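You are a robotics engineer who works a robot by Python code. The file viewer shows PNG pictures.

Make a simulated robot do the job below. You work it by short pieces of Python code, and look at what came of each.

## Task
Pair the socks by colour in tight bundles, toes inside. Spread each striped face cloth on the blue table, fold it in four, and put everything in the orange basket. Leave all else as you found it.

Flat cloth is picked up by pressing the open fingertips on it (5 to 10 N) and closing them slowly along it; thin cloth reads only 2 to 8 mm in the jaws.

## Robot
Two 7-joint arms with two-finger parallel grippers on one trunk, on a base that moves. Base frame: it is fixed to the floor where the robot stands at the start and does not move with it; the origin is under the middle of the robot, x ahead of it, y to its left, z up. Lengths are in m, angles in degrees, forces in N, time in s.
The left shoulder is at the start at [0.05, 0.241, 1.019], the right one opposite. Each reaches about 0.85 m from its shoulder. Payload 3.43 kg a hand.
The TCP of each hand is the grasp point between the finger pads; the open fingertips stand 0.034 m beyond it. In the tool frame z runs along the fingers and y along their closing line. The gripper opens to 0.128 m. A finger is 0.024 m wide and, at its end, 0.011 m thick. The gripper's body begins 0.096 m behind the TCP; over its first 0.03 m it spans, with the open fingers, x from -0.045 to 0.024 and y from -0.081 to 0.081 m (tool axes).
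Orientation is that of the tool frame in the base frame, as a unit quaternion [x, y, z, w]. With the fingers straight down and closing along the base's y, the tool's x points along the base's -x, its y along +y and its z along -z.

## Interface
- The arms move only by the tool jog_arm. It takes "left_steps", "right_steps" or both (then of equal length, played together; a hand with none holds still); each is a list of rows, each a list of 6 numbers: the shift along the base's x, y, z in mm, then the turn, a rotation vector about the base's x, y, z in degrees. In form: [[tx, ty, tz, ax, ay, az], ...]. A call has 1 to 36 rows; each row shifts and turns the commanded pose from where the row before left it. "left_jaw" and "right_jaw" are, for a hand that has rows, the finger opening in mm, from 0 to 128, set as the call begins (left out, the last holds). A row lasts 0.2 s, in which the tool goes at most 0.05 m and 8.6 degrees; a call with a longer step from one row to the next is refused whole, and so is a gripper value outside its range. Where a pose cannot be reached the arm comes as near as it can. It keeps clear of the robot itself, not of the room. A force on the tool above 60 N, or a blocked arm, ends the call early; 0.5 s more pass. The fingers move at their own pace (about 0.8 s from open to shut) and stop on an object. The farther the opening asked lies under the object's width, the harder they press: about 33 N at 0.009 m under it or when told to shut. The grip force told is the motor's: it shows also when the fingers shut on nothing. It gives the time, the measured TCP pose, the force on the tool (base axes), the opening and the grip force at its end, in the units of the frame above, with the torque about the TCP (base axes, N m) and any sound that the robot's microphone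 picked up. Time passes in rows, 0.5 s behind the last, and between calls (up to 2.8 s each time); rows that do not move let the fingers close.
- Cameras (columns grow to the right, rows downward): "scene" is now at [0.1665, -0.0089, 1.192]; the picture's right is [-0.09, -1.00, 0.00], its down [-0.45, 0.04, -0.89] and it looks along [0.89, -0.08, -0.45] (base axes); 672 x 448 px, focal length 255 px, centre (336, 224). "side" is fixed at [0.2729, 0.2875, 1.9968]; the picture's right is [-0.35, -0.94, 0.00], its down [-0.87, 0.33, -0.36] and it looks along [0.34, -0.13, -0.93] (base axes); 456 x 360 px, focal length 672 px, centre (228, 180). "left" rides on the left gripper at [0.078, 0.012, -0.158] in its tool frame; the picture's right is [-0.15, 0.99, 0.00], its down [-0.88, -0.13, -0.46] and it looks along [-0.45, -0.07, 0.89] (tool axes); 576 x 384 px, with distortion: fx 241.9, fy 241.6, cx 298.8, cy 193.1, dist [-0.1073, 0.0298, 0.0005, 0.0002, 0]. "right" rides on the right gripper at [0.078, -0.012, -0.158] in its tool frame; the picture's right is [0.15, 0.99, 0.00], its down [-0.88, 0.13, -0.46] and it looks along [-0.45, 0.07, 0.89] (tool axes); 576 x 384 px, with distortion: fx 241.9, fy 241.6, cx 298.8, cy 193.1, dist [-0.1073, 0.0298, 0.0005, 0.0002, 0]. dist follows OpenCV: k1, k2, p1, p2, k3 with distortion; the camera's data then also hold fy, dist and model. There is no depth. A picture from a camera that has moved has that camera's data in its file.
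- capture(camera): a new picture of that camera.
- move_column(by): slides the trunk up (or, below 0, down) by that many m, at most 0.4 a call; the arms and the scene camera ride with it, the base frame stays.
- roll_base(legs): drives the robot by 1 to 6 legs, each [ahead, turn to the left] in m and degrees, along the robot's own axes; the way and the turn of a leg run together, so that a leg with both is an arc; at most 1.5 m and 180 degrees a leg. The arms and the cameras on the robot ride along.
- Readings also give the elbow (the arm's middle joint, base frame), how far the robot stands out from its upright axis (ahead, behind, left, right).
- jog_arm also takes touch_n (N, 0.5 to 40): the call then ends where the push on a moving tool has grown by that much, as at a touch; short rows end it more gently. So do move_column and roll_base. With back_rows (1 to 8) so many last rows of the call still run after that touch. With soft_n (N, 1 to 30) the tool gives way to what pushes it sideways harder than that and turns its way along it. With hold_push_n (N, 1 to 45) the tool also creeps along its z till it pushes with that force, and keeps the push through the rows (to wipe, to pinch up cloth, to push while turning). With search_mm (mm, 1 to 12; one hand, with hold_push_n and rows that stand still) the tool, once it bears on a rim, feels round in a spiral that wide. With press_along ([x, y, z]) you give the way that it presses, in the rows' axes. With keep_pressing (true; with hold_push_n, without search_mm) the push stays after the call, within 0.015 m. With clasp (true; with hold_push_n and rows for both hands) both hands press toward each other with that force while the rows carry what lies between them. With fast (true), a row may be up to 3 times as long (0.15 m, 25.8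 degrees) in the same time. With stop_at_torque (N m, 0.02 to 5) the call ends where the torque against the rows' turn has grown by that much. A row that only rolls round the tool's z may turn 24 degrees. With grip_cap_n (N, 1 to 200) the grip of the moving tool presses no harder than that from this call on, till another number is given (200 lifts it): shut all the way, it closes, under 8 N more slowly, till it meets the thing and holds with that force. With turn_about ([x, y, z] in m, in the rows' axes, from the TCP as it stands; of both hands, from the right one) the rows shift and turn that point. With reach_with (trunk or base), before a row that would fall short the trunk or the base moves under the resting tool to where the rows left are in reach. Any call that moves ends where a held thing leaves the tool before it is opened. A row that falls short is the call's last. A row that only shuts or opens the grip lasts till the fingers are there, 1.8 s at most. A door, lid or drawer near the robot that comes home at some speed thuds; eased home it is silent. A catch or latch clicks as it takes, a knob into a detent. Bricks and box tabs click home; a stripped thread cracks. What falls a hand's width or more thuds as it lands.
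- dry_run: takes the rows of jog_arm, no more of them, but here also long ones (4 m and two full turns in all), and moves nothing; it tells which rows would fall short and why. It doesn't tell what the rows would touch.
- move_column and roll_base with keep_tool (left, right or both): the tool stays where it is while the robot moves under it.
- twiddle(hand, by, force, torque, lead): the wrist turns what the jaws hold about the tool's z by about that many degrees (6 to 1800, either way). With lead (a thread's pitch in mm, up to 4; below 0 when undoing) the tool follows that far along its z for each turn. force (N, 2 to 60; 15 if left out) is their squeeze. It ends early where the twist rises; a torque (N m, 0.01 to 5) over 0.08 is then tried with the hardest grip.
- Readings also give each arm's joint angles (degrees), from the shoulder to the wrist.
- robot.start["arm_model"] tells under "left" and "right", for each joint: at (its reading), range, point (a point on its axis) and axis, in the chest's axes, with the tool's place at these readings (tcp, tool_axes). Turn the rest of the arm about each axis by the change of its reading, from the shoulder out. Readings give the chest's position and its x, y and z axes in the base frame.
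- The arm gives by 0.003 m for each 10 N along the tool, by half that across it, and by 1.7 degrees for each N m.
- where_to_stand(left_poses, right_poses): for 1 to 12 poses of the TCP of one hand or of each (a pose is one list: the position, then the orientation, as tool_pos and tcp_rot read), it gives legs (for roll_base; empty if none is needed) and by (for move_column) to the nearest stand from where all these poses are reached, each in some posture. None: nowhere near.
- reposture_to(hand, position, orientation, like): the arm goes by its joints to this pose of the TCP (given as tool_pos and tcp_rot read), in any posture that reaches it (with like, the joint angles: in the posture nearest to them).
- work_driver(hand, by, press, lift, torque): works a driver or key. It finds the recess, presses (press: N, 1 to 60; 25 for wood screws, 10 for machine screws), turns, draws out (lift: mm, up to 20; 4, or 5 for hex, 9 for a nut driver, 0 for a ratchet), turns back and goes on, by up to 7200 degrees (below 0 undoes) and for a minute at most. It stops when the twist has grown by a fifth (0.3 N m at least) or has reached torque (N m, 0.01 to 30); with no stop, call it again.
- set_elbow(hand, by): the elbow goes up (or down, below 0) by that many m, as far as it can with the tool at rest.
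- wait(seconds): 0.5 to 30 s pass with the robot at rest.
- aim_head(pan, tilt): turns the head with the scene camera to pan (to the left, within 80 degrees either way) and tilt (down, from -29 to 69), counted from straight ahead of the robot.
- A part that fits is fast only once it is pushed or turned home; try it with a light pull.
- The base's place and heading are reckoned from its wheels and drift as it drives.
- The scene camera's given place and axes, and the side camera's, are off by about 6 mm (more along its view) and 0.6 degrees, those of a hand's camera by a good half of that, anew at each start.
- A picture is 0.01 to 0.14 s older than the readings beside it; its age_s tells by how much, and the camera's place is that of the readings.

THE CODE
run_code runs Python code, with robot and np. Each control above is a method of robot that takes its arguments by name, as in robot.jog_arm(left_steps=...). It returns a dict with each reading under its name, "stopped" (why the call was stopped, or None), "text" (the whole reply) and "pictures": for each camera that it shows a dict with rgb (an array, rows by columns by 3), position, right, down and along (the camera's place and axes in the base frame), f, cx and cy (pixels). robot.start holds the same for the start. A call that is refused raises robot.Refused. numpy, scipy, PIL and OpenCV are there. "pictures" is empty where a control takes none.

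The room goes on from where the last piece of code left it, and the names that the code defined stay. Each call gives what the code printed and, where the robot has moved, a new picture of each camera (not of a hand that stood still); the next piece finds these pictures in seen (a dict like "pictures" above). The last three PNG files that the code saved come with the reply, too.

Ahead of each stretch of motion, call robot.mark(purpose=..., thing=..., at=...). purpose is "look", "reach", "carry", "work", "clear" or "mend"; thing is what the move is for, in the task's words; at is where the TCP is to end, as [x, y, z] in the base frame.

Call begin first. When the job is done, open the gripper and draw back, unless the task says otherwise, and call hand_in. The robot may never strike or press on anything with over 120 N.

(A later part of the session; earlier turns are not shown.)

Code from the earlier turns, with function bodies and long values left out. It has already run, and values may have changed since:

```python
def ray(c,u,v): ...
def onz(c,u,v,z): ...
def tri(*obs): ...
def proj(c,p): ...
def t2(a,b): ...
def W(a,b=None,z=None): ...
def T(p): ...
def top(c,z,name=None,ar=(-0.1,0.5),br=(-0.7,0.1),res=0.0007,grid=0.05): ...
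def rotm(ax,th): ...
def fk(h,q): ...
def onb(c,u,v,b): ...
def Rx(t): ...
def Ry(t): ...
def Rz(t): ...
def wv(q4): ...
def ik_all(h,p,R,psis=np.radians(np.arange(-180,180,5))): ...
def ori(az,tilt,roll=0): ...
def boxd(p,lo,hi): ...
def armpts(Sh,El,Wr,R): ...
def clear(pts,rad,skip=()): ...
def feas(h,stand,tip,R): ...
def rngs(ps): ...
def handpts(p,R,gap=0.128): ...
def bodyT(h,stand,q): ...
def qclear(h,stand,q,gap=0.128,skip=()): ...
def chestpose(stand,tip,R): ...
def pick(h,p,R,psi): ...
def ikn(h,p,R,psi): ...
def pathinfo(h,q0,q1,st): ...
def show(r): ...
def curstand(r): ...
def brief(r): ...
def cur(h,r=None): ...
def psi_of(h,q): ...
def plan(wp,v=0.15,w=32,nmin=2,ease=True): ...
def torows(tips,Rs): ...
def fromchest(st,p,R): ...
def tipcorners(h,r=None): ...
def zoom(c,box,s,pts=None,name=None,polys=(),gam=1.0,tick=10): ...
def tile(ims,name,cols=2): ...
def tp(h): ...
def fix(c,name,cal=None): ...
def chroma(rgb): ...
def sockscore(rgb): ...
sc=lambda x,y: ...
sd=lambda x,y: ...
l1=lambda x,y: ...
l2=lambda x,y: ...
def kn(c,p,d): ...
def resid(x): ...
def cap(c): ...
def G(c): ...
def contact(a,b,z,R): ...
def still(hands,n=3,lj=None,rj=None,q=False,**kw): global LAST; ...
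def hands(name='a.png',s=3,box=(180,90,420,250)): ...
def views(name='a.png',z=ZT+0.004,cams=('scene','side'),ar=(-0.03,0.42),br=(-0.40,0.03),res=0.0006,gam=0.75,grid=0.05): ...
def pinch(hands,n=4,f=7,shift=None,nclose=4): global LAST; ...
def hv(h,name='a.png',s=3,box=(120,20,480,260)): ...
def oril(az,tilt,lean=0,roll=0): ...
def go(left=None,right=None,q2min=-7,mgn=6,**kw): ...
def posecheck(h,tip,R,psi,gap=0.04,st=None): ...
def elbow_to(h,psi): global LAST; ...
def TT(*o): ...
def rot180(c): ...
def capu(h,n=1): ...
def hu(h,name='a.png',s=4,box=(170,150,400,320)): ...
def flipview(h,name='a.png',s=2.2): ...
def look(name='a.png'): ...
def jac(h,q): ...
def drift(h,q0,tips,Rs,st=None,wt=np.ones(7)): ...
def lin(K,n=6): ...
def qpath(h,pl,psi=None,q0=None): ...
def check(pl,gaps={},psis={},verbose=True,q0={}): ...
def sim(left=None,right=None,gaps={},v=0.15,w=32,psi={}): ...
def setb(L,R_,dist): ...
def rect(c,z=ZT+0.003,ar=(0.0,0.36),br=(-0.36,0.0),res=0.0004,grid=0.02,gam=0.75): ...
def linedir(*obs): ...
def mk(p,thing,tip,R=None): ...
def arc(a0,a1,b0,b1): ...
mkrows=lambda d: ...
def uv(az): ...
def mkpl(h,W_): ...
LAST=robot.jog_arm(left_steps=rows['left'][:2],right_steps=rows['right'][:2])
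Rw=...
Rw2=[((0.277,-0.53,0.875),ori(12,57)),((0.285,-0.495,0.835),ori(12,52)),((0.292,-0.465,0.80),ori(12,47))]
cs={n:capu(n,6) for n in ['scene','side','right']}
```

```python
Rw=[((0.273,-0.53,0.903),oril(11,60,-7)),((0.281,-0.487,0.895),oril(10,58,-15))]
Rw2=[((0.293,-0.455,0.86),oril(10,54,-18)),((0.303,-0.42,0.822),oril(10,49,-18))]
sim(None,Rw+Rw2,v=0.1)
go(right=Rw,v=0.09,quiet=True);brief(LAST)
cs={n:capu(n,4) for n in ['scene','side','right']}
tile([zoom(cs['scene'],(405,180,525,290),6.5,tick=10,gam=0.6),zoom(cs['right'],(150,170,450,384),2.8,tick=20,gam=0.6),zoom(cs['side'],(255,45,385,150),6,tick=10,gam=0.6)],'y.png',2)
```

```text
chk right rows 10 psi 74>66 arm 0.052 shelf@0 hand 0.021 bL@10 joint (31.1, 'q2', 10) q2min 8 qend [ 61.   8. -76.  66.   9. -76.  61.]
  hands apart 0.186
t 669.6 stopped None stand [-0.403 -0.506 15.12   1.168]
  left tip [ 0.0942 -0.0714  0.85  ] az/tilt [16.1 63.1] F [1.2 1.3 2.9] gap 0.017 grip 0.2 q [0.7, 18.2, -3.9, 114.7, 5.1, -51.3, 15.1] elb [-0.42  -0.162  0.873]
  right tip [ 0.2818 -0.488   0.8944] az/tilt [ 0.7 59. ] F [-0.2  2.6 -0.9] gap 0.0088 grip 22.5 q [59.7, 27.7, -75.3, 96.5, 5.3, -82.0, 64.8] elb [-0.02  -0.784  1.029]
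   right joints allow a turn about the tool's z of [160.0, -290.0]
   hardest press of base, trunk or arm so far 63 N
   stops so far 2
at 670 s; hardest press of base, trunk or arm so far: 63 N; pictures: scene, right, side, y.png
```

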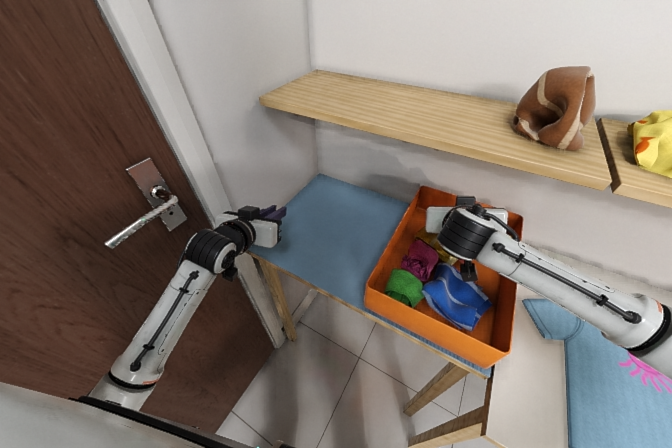

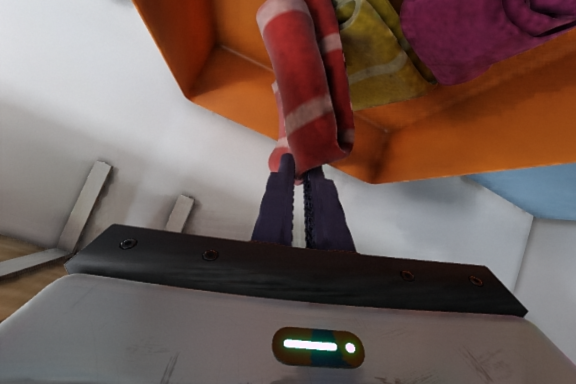

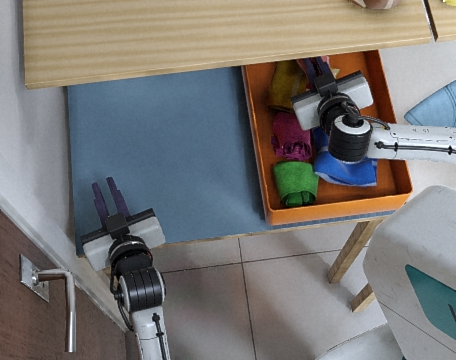

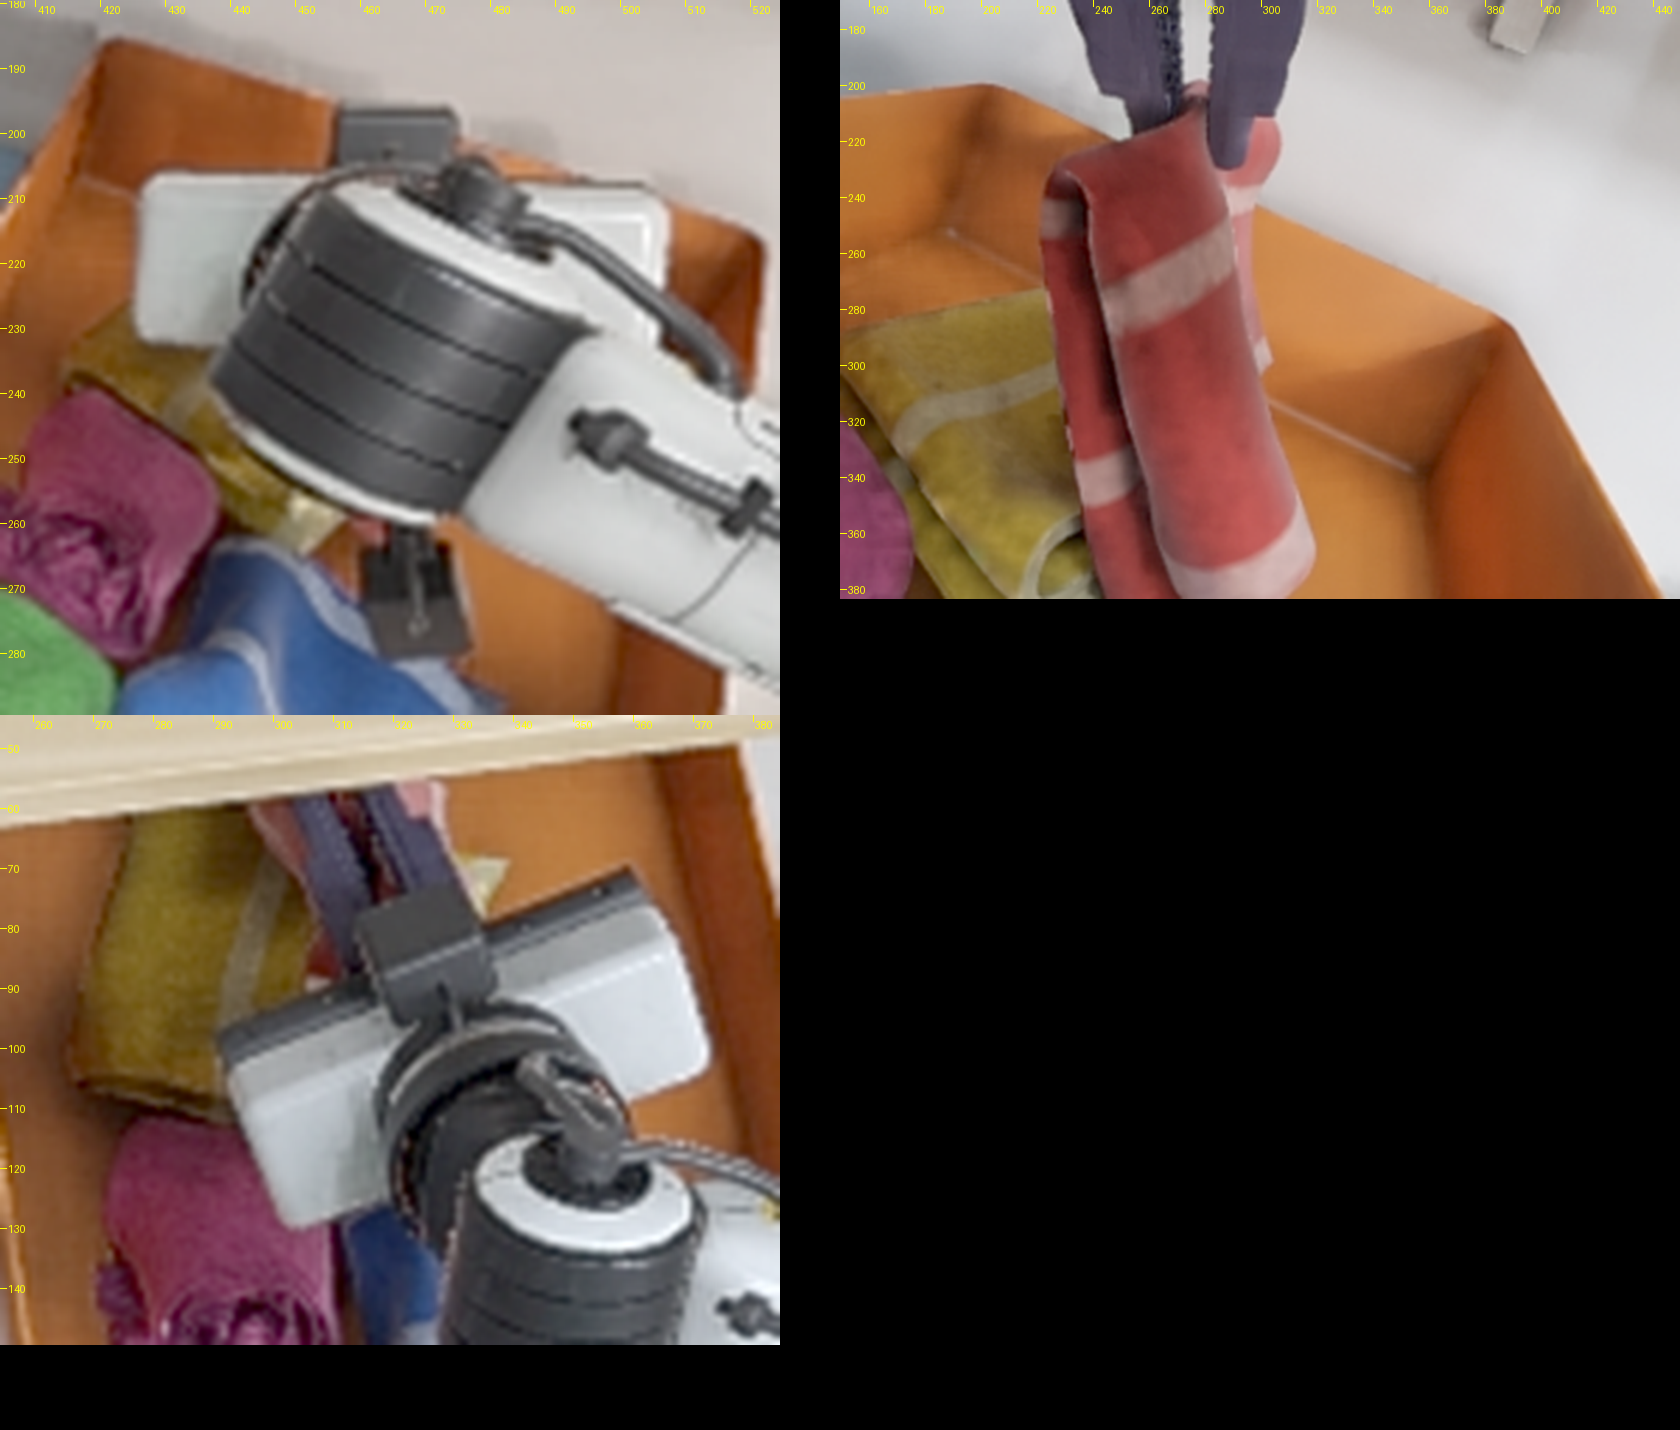

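```python
cs={n:capu(n,10) for n in ['side','right']}
P=[W(p) for p in [(0.34,-0.50,0.80),(0.345,-0.472,0.80),(0.34,-0.53,0.79),(0.32,-0.463,0.85)]]
tile([zoom(cs['side'],(280,45,345,100),13,tick=5,gam=0.6,pts=P),zoom(cs['right'],(200,200,340,384),4.5,tick=10,gam=0.6,pts=P)],'y.png',2)
```

```text
at 670 s; hardest press of base, trunk or arm so far: 63 N; pictures: y.png
```

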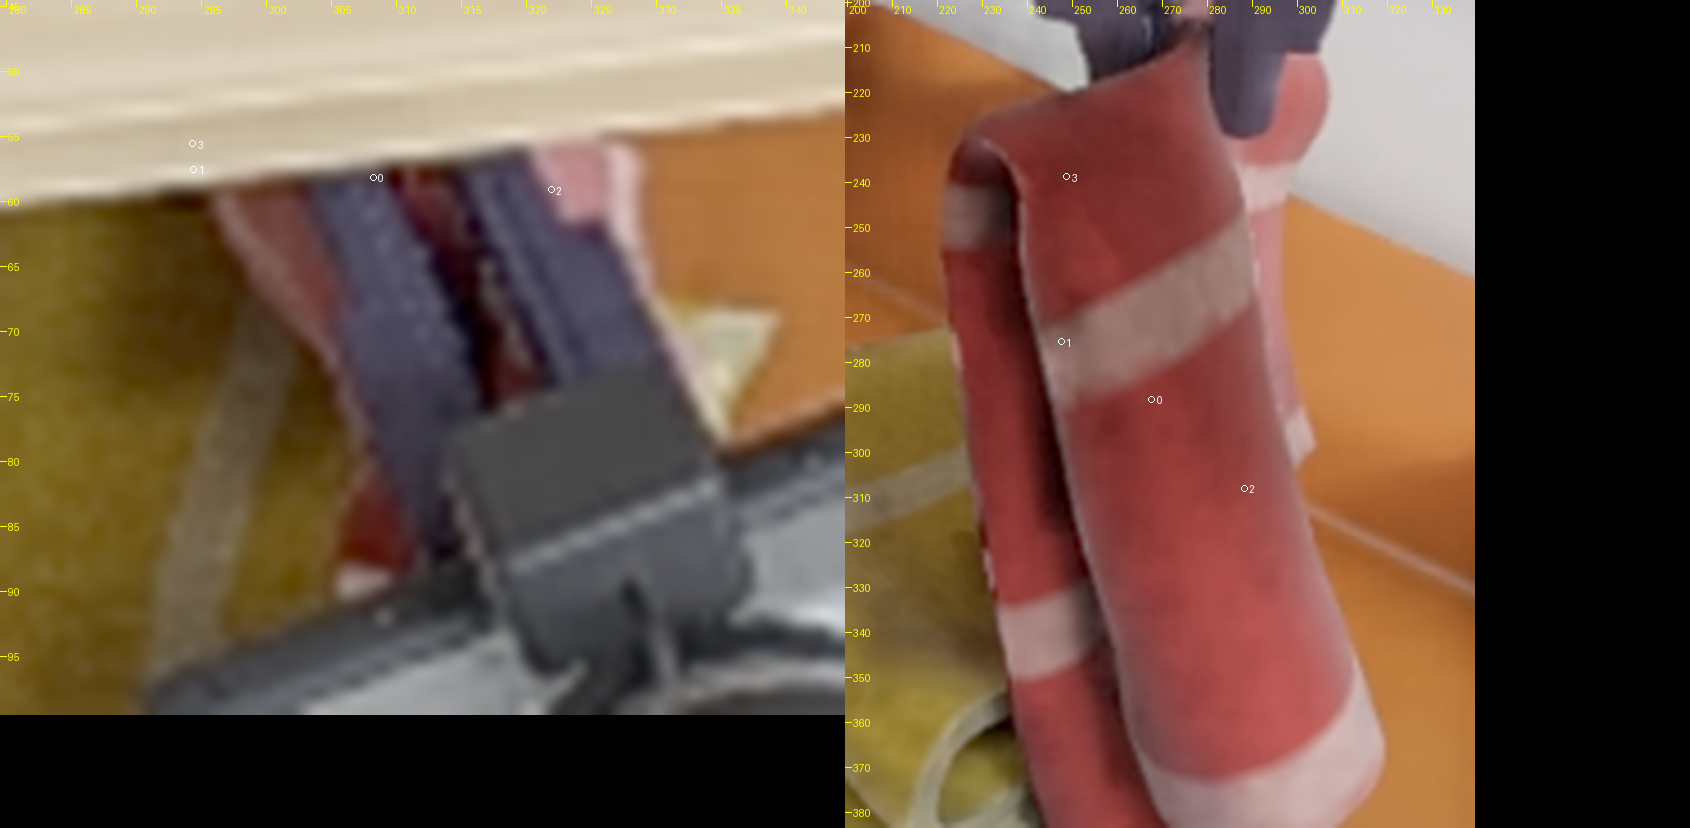

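```python
RwA=[((0.275,-0.53,0.903),oril(6,58,-17)),((0.268,-0.582,0.898),oril(2,58,-18)),((0.268,-0.580,0.874),oril(2,56,-18))]
RwC=[((0.277,-0.535,0.846),oril(7,53,-15)),((0.287,-0.49,0.818),oril(11,49,-12)),((0.293,-0.462,0.80),oril(13,46,-10))]
sim(None,RwA,v=0.12);pl=sim(None,RwA+RwC,v=0.12);wst=check(pl,verbose=False)
if wst['right']>0.012:
    go(right=RwA,v=0.12,quiet=True);brief(LAST)
    cs={n:capu(n,4) for n in ['scene','side','right']}
    tile([zoom(cs['scene'],(425,180,545,290),6.5,tick=10,gam=0.6),zoom(cs['right'],(150,170,450,384),2.8,tick=20,gam=0.6),zoom(cs['side'],(280,40,410,145),6,tick=10,gam=0.6)],'y.png',2)
```

```text
chk right rows 7 psi 70>73 arm 0.054 shelf@2 hand 0.029 shelf@2 joint (26.0, 'q6', 5) q2min 28 qend [ 56.  37. -75. 103.   5. -88.  68.]
  hands apart 0.256
  chk right rows 12 psi 70>68 arm 0.054 shelf@2 hand 0.029 shelf@2 joint (25.9, 'q6', 5) q2min 21 qend [ 57.  21. -74.  79.  15. -70.  62.]
  hands apart 0.253
t 672.0 stopped None stand [-0.403 -0.506 15.12   1.168]
  left tip [ 0.0942 -0.0715  0.8501] az/tilt [16.1 63.1] F [1.  1.6 2.7] gap 0.017 grip 0.0 q [0.7, 18.1, -3.9, 114.6, 5.1, -51.2, 15.1] elb [-0.42  -0.162  0.874]
  right tip [ 0.2677 -0.5801  0.8735] az/tilt [-9.7 57.9] F [-1.3  0.6  0.2] gap 0.0088 grip 22.9 q [56.5, 36.7, -75.8, 103.2, 4.9, -88.0, 68.0] elb [-0.036 -0.831  1.029]
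   right joints allow a turn about the tool's z of [160.0, -290.0]
   hardest press of base, trunk or arm so far 63 N
   stops so far 2
at 672 s; hardest press of base, trunk or arm so far: 63 N; pictures: scene, right, side, y.png
```

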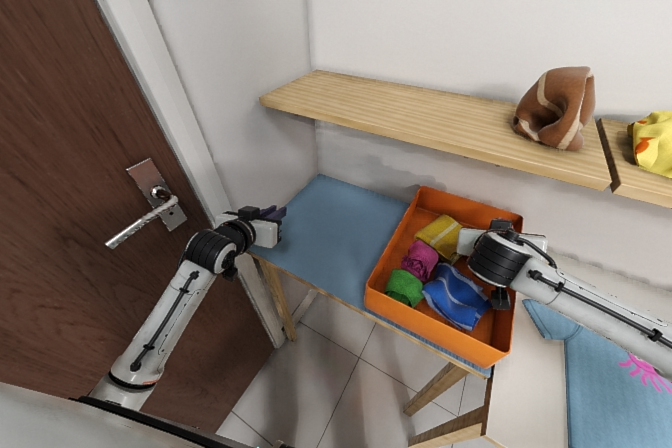

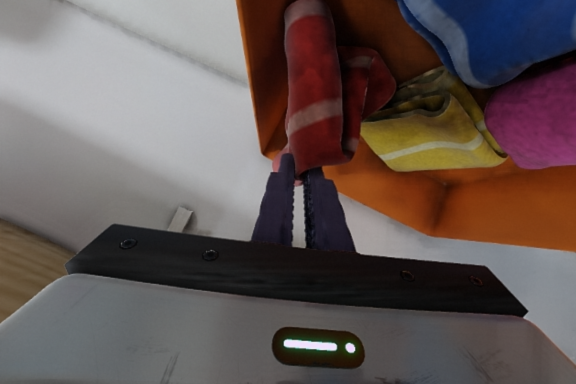

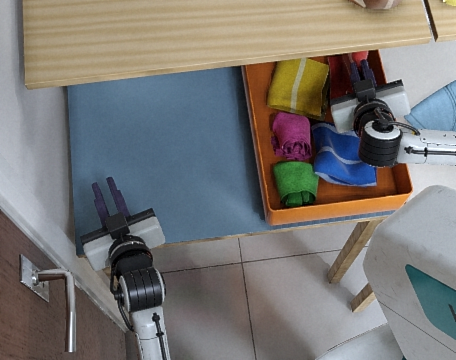

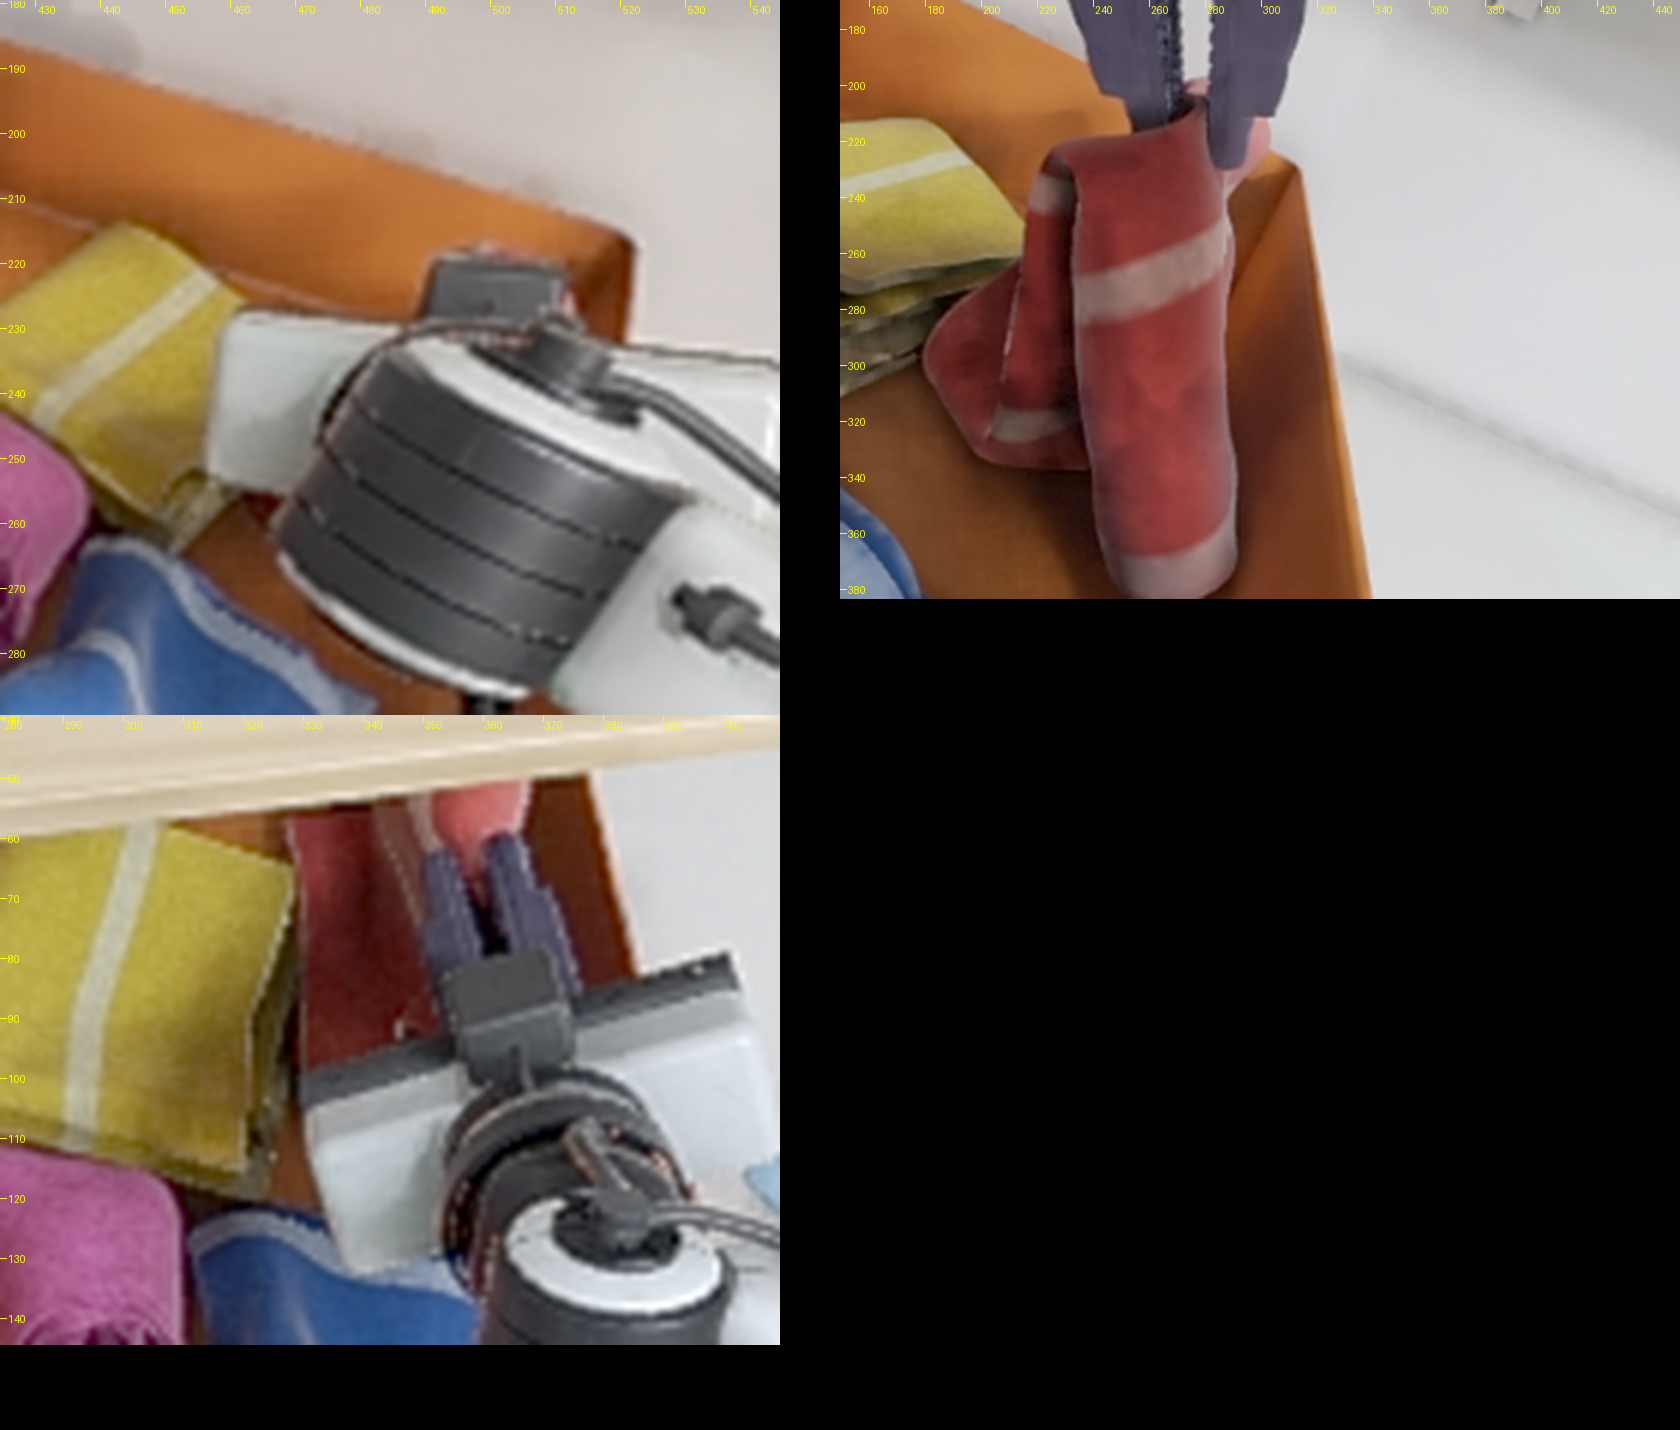

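```python
RwA=[((0.264,-0.588,0.938),oril(4,64,-18))]
pl=sim(None,RwA,v=0.1);wst=check(pl,verbose=False)
if wst['right']>0.012:
    mk('mend','red face cloth',*RwC[-1])
    go(right=RwA,v=0.1,quiet=True,hold=1);brief(LAST)
    cs={n:capu(n,4) for n in ['scene','side','right']}
    tile([zoom(cs['scene'],(425,180,545,290),6.5,tick=10,gam=0.6),zoom(cs['right'],(150,170,450,384),2.8,tick=20,gam=0.6),zoom(cs['side'],(280,40,410,145),6,tick=10,gam=0.6)],'y.png',2)
```

```text
chk right rows 5 psi 73>75 arm 0.057 shelf@5 hand 0.021 shelf@5 joint (26.8, 'q6', 2) q2min 37 qend [ 59.  43. -75. 114.   1. -88.  67.]
  hands apart 0.307
t 673.5 stopped None stand [-0.403 -0.505 15.12   1.168]
  left tip [ 0.0942 -0.0714  0.85  ] az/tilt [16.1 63.1] F [1.  1.4 2.9] gap 0.017 grip 0.1 q [0.6, 18.2, -3.9, 114.6, 5.1, -51.2, 15.1] elb [-0.42  -0.162  0.874]
  right tip [ 0.2639 -0.5883  0.9388] az/tilt [-4.5 65.5] F [-1.4  1.6 -2.5] gap 0.0088 grip 23.6 q [57.7, 43.2, -74.1, 113.6, 0.7, -87.7, 66.3] elb [-0.042 -0.863  1.045]
   right joints allow a turn about the tool's z of [160.0, -290.0]
   hardest press of base, trunk or arm so far 63 N
   stops so far 2
at 674 s; hardest press of base, trunk or arm so far: 63 N; pictures: scene, right, side, y.png
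```

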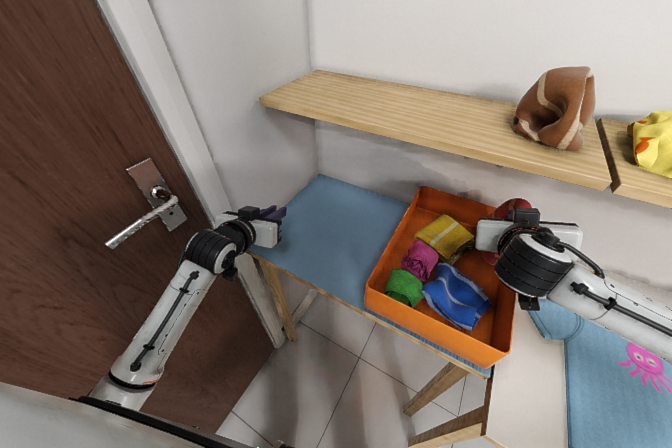

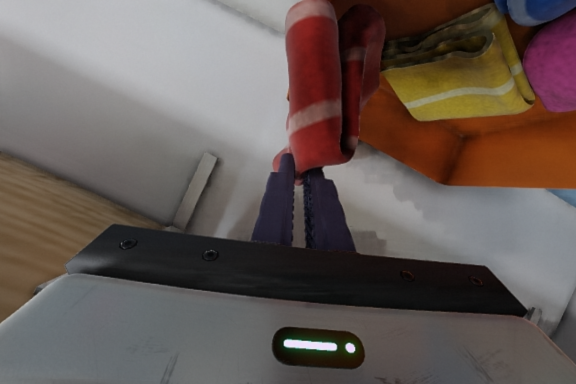

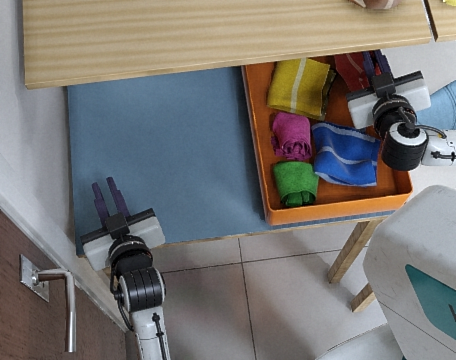

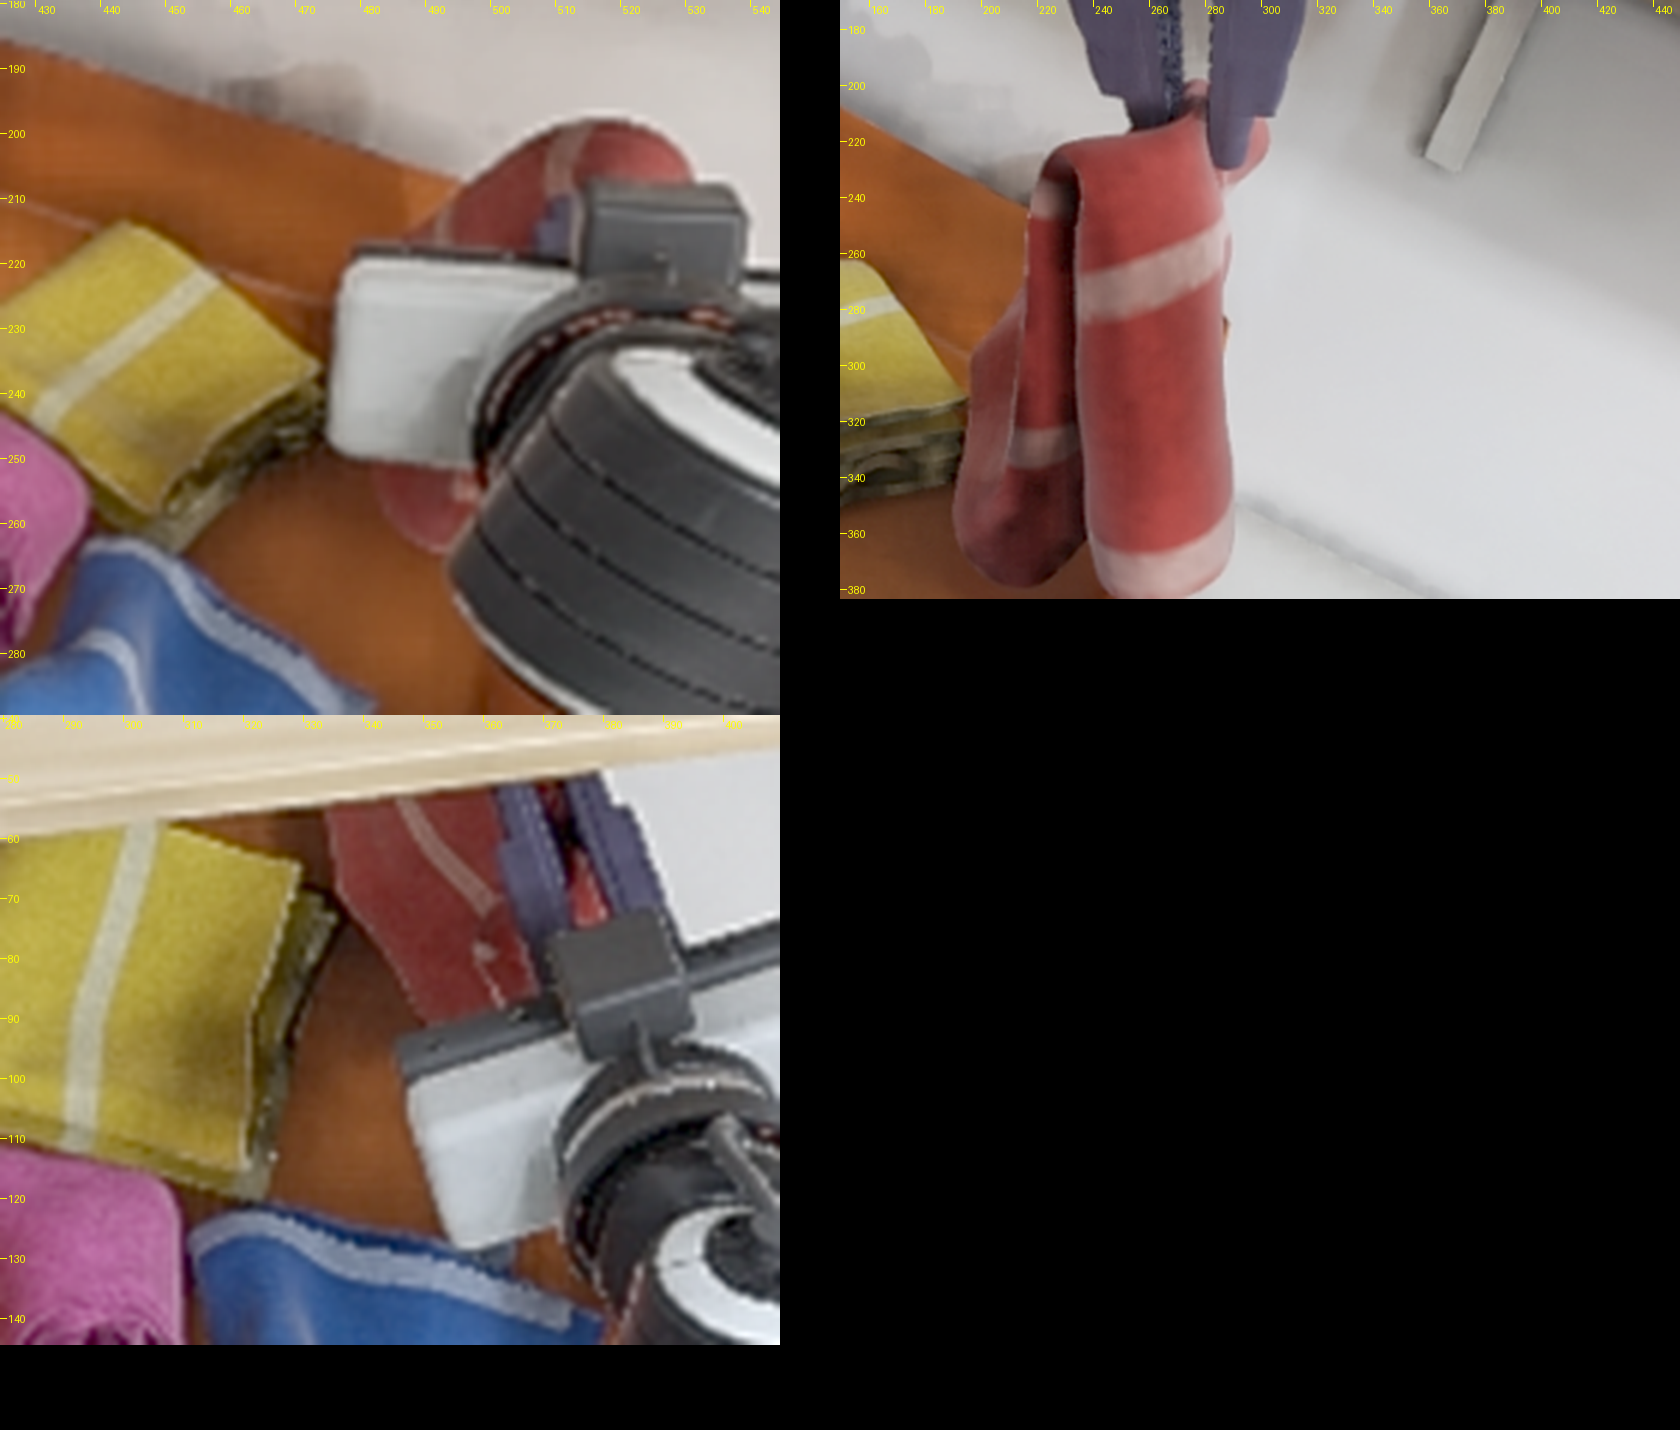

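```python
print(TT((cs['scene'],490,264),(cs['right'],217,378)),TT((cs['side'],334,55),(cs['right'],197,297)))
RwA=[((0.265,-0.600,0.901),oril(-2,59,-20)),((0.268,-0.572,0.886),oril(0,58,-23)),((0.274,-0.532,0.868),oril(5,56,-24))]
pl=sim(None,RwA,v=0.1);wst=check(pl,verbose=False)
if wst['right']>0.012:
    mk('carry','red face cloth',*RwC[-1])
    go(right=RwA,v=0.1,quiet=True);brief(LAST)
    cs={n:capu(n,4) for n in ['scene','side','right']}
    tile([zoom(cs['scene'],(425,180,545,290),6.5,tick=10,gam=0.6),zoom(cs['right'],(150,170,450,384),2.8,tick=20,gam=0.6),zoom(cs['side'],(280,40,410,145),6,tick=10,gam=0.6)],'y.png',2)
```

```text
(array([ 0.2628, -0.6018,  0.7771]), [0.0039, 0.0039]) (array([ 0.3315, -0.5457,  0.8061]), [0.0079, 0.0079])
  chk right rows 7 psi 75>71 arm 0.057 shelf@0 hand 0.020 shelf@0 joint (21.4, 'q6', 4) q2min 27 qend [ 58.  27. -78.  95.   2. -90.  63.]
  hands apart 0.257
t 676.1 stopped None stand [-0.403 -0.506 15.12   1.168]
  left tip [ 0.0942 -0.0715  0.8502] az/tilt [16.1 63.1] F [0.9 1.3 3. ] gap 0.017 grip 0.0 q [0.7, 18.2, -3.9, 114.7, 5.1, -51.3, 15.1] elb [-0.419 -0.161  0.873]
  right tip [ 0.2744 -0.5317  0.8674] az/tilt [-10.4  59.2] F [-1.9  1.4 -0.9] gap 0.0088 grip 23.2 q [58.9, 27.3, -78.8, 94.6, 3.3, -89.6, 63.3] elb [-0.023 -0.782  1.024]
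   right joints allow a turn about the tool's z of [160.0, -280.0]
   hardest press of base, trunk or arm so far 63 N
   stops so far 2
at 676 s; hardest press of base, trunk or arm so far: 63 N; pictures: scene, right, side, y.png
```

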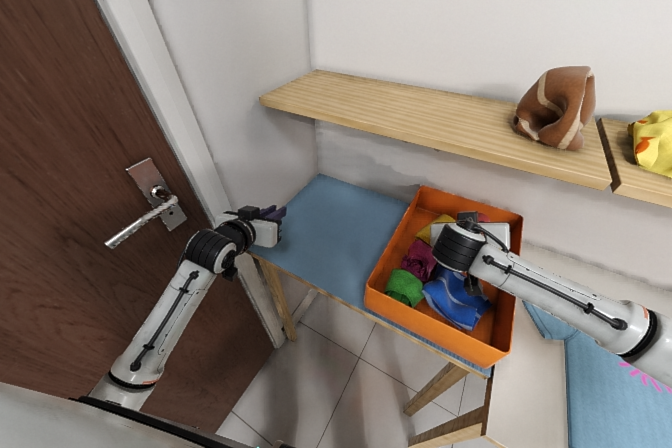

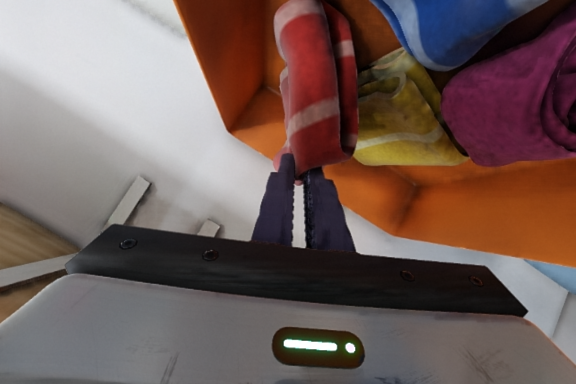

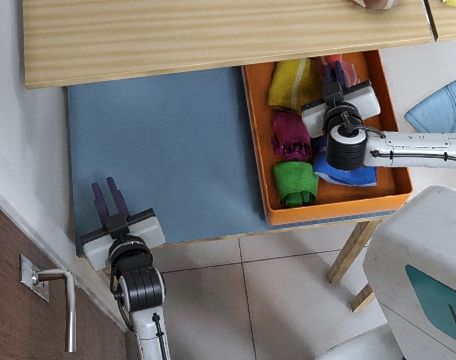

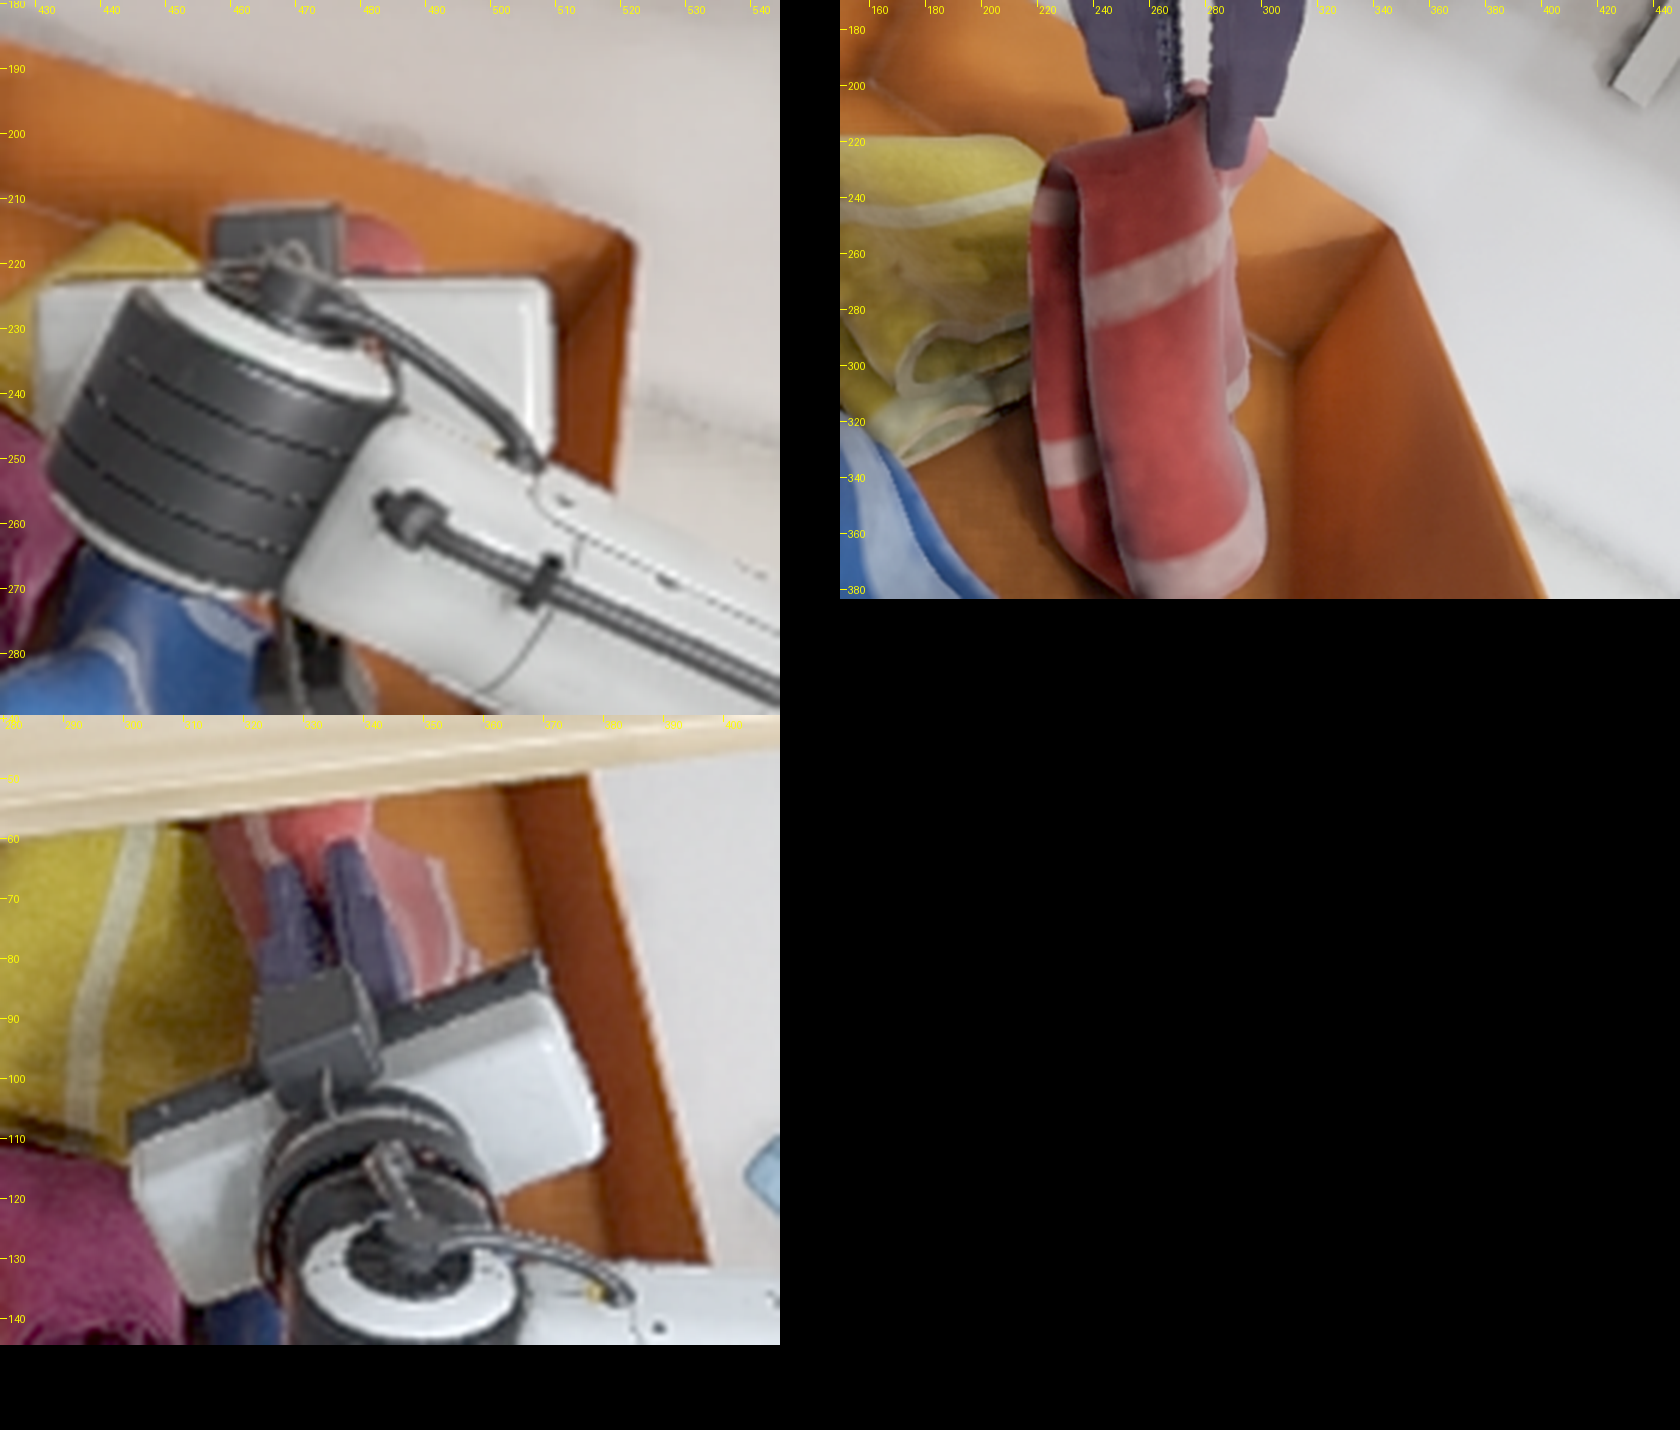

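```python
cs={n:capu(n,10) for n in ['side','right']}
P=[W(p) for p in [(0.345,-0.51,0.79),(0.345,-0.55,0.77),(0.33,-0.505,0.82)]]
tile([zoom(cs['side'],(300,45,365,100),13,tick=5,gam=0.6,pts=P),zoom(cs['right'],(160,200,320,384),4.5,tick=10,gam=0.6,pts=P)],'y.png',2)
```

```text
at 676 s; hardest press of base, trunk or arm so far: 63 N; pictures: y.png
```

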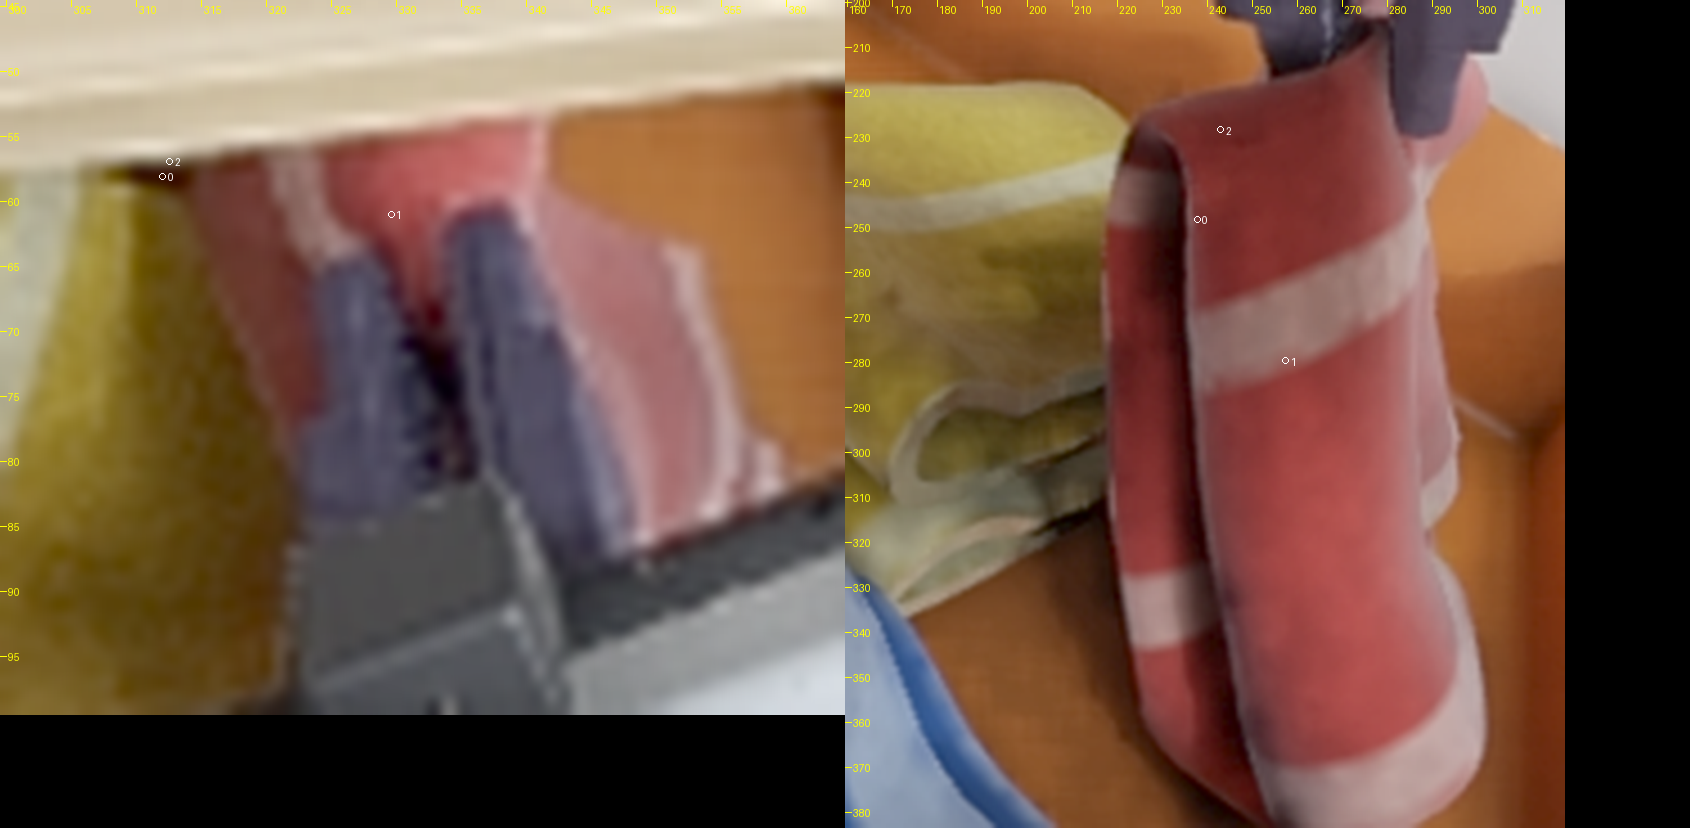

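```python
RwC=[((0.283,-0.492,0.84),oril(10,52,-22)),((0.290,-0.458,0.813),oril(15,47,-18))]
pl=sim(None,RwC,gaps={'right':32},v=0.1);wst=check(pl,{'right':32},verbose=False)
if wst['right']>0.008:
    go(right=RwC,v=0.09,quiet=True);brief(LAST)
    cs={n:capu(n,4) for n in ['scene','side','right']}
    tile([zoom(cs['scene'],(405,180,525,290),6.5,tick=10,gam=0.6),zoom(cs['right'],(150,170,450,384),2.8,tick=20,gam=0.6),zoom(cs['side'],(260,40,390,145),6,tick=10,gam=0.6)],'y.png',2)
```

```text
chk right rows 6 psi 72>69 arm 0.071 shelf@6 hand 0.027 bL@6 joint (25.4, 'q6', 0) q2min 18 qend [ 59.  18. -77.  79.  12. -75.  58.]
  hands apart 0.232
t 678.0 stopped None stand [-0.403 -0.505 15.12   1.168]
  left tip [ 0.0942 -0.0715  0.8501] az/tilt [16.1 63.1] F [0.6 1.4 3.4] gap 0.017 grip 0.1 q [0.7, 18.2, -3.9, 114.7, 5.1, -51.3, 15.1] elb [-0.42  -0.162  0.873]
  right tip [ 0.2896 -0.4577  0.8135] az/tilt [-1.6 49.8] F [ 0.3 -1.2  0. ] gap 0.0088 grip 23.5 q [59.1, 18.2, -77.3, 78.4, 11.6, -75.8, 58.6] elb [-0.021 -0.732  1.018]
   right joints allow a turn about the tool's z of [160.0, -270.0]
   hardest press of base, trunk or arm so far 63 N
   stops so far 2
at 678 s; hardest press of base, trunk or arm so far: 63 N; pictures: scene, right, side, y.png
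```

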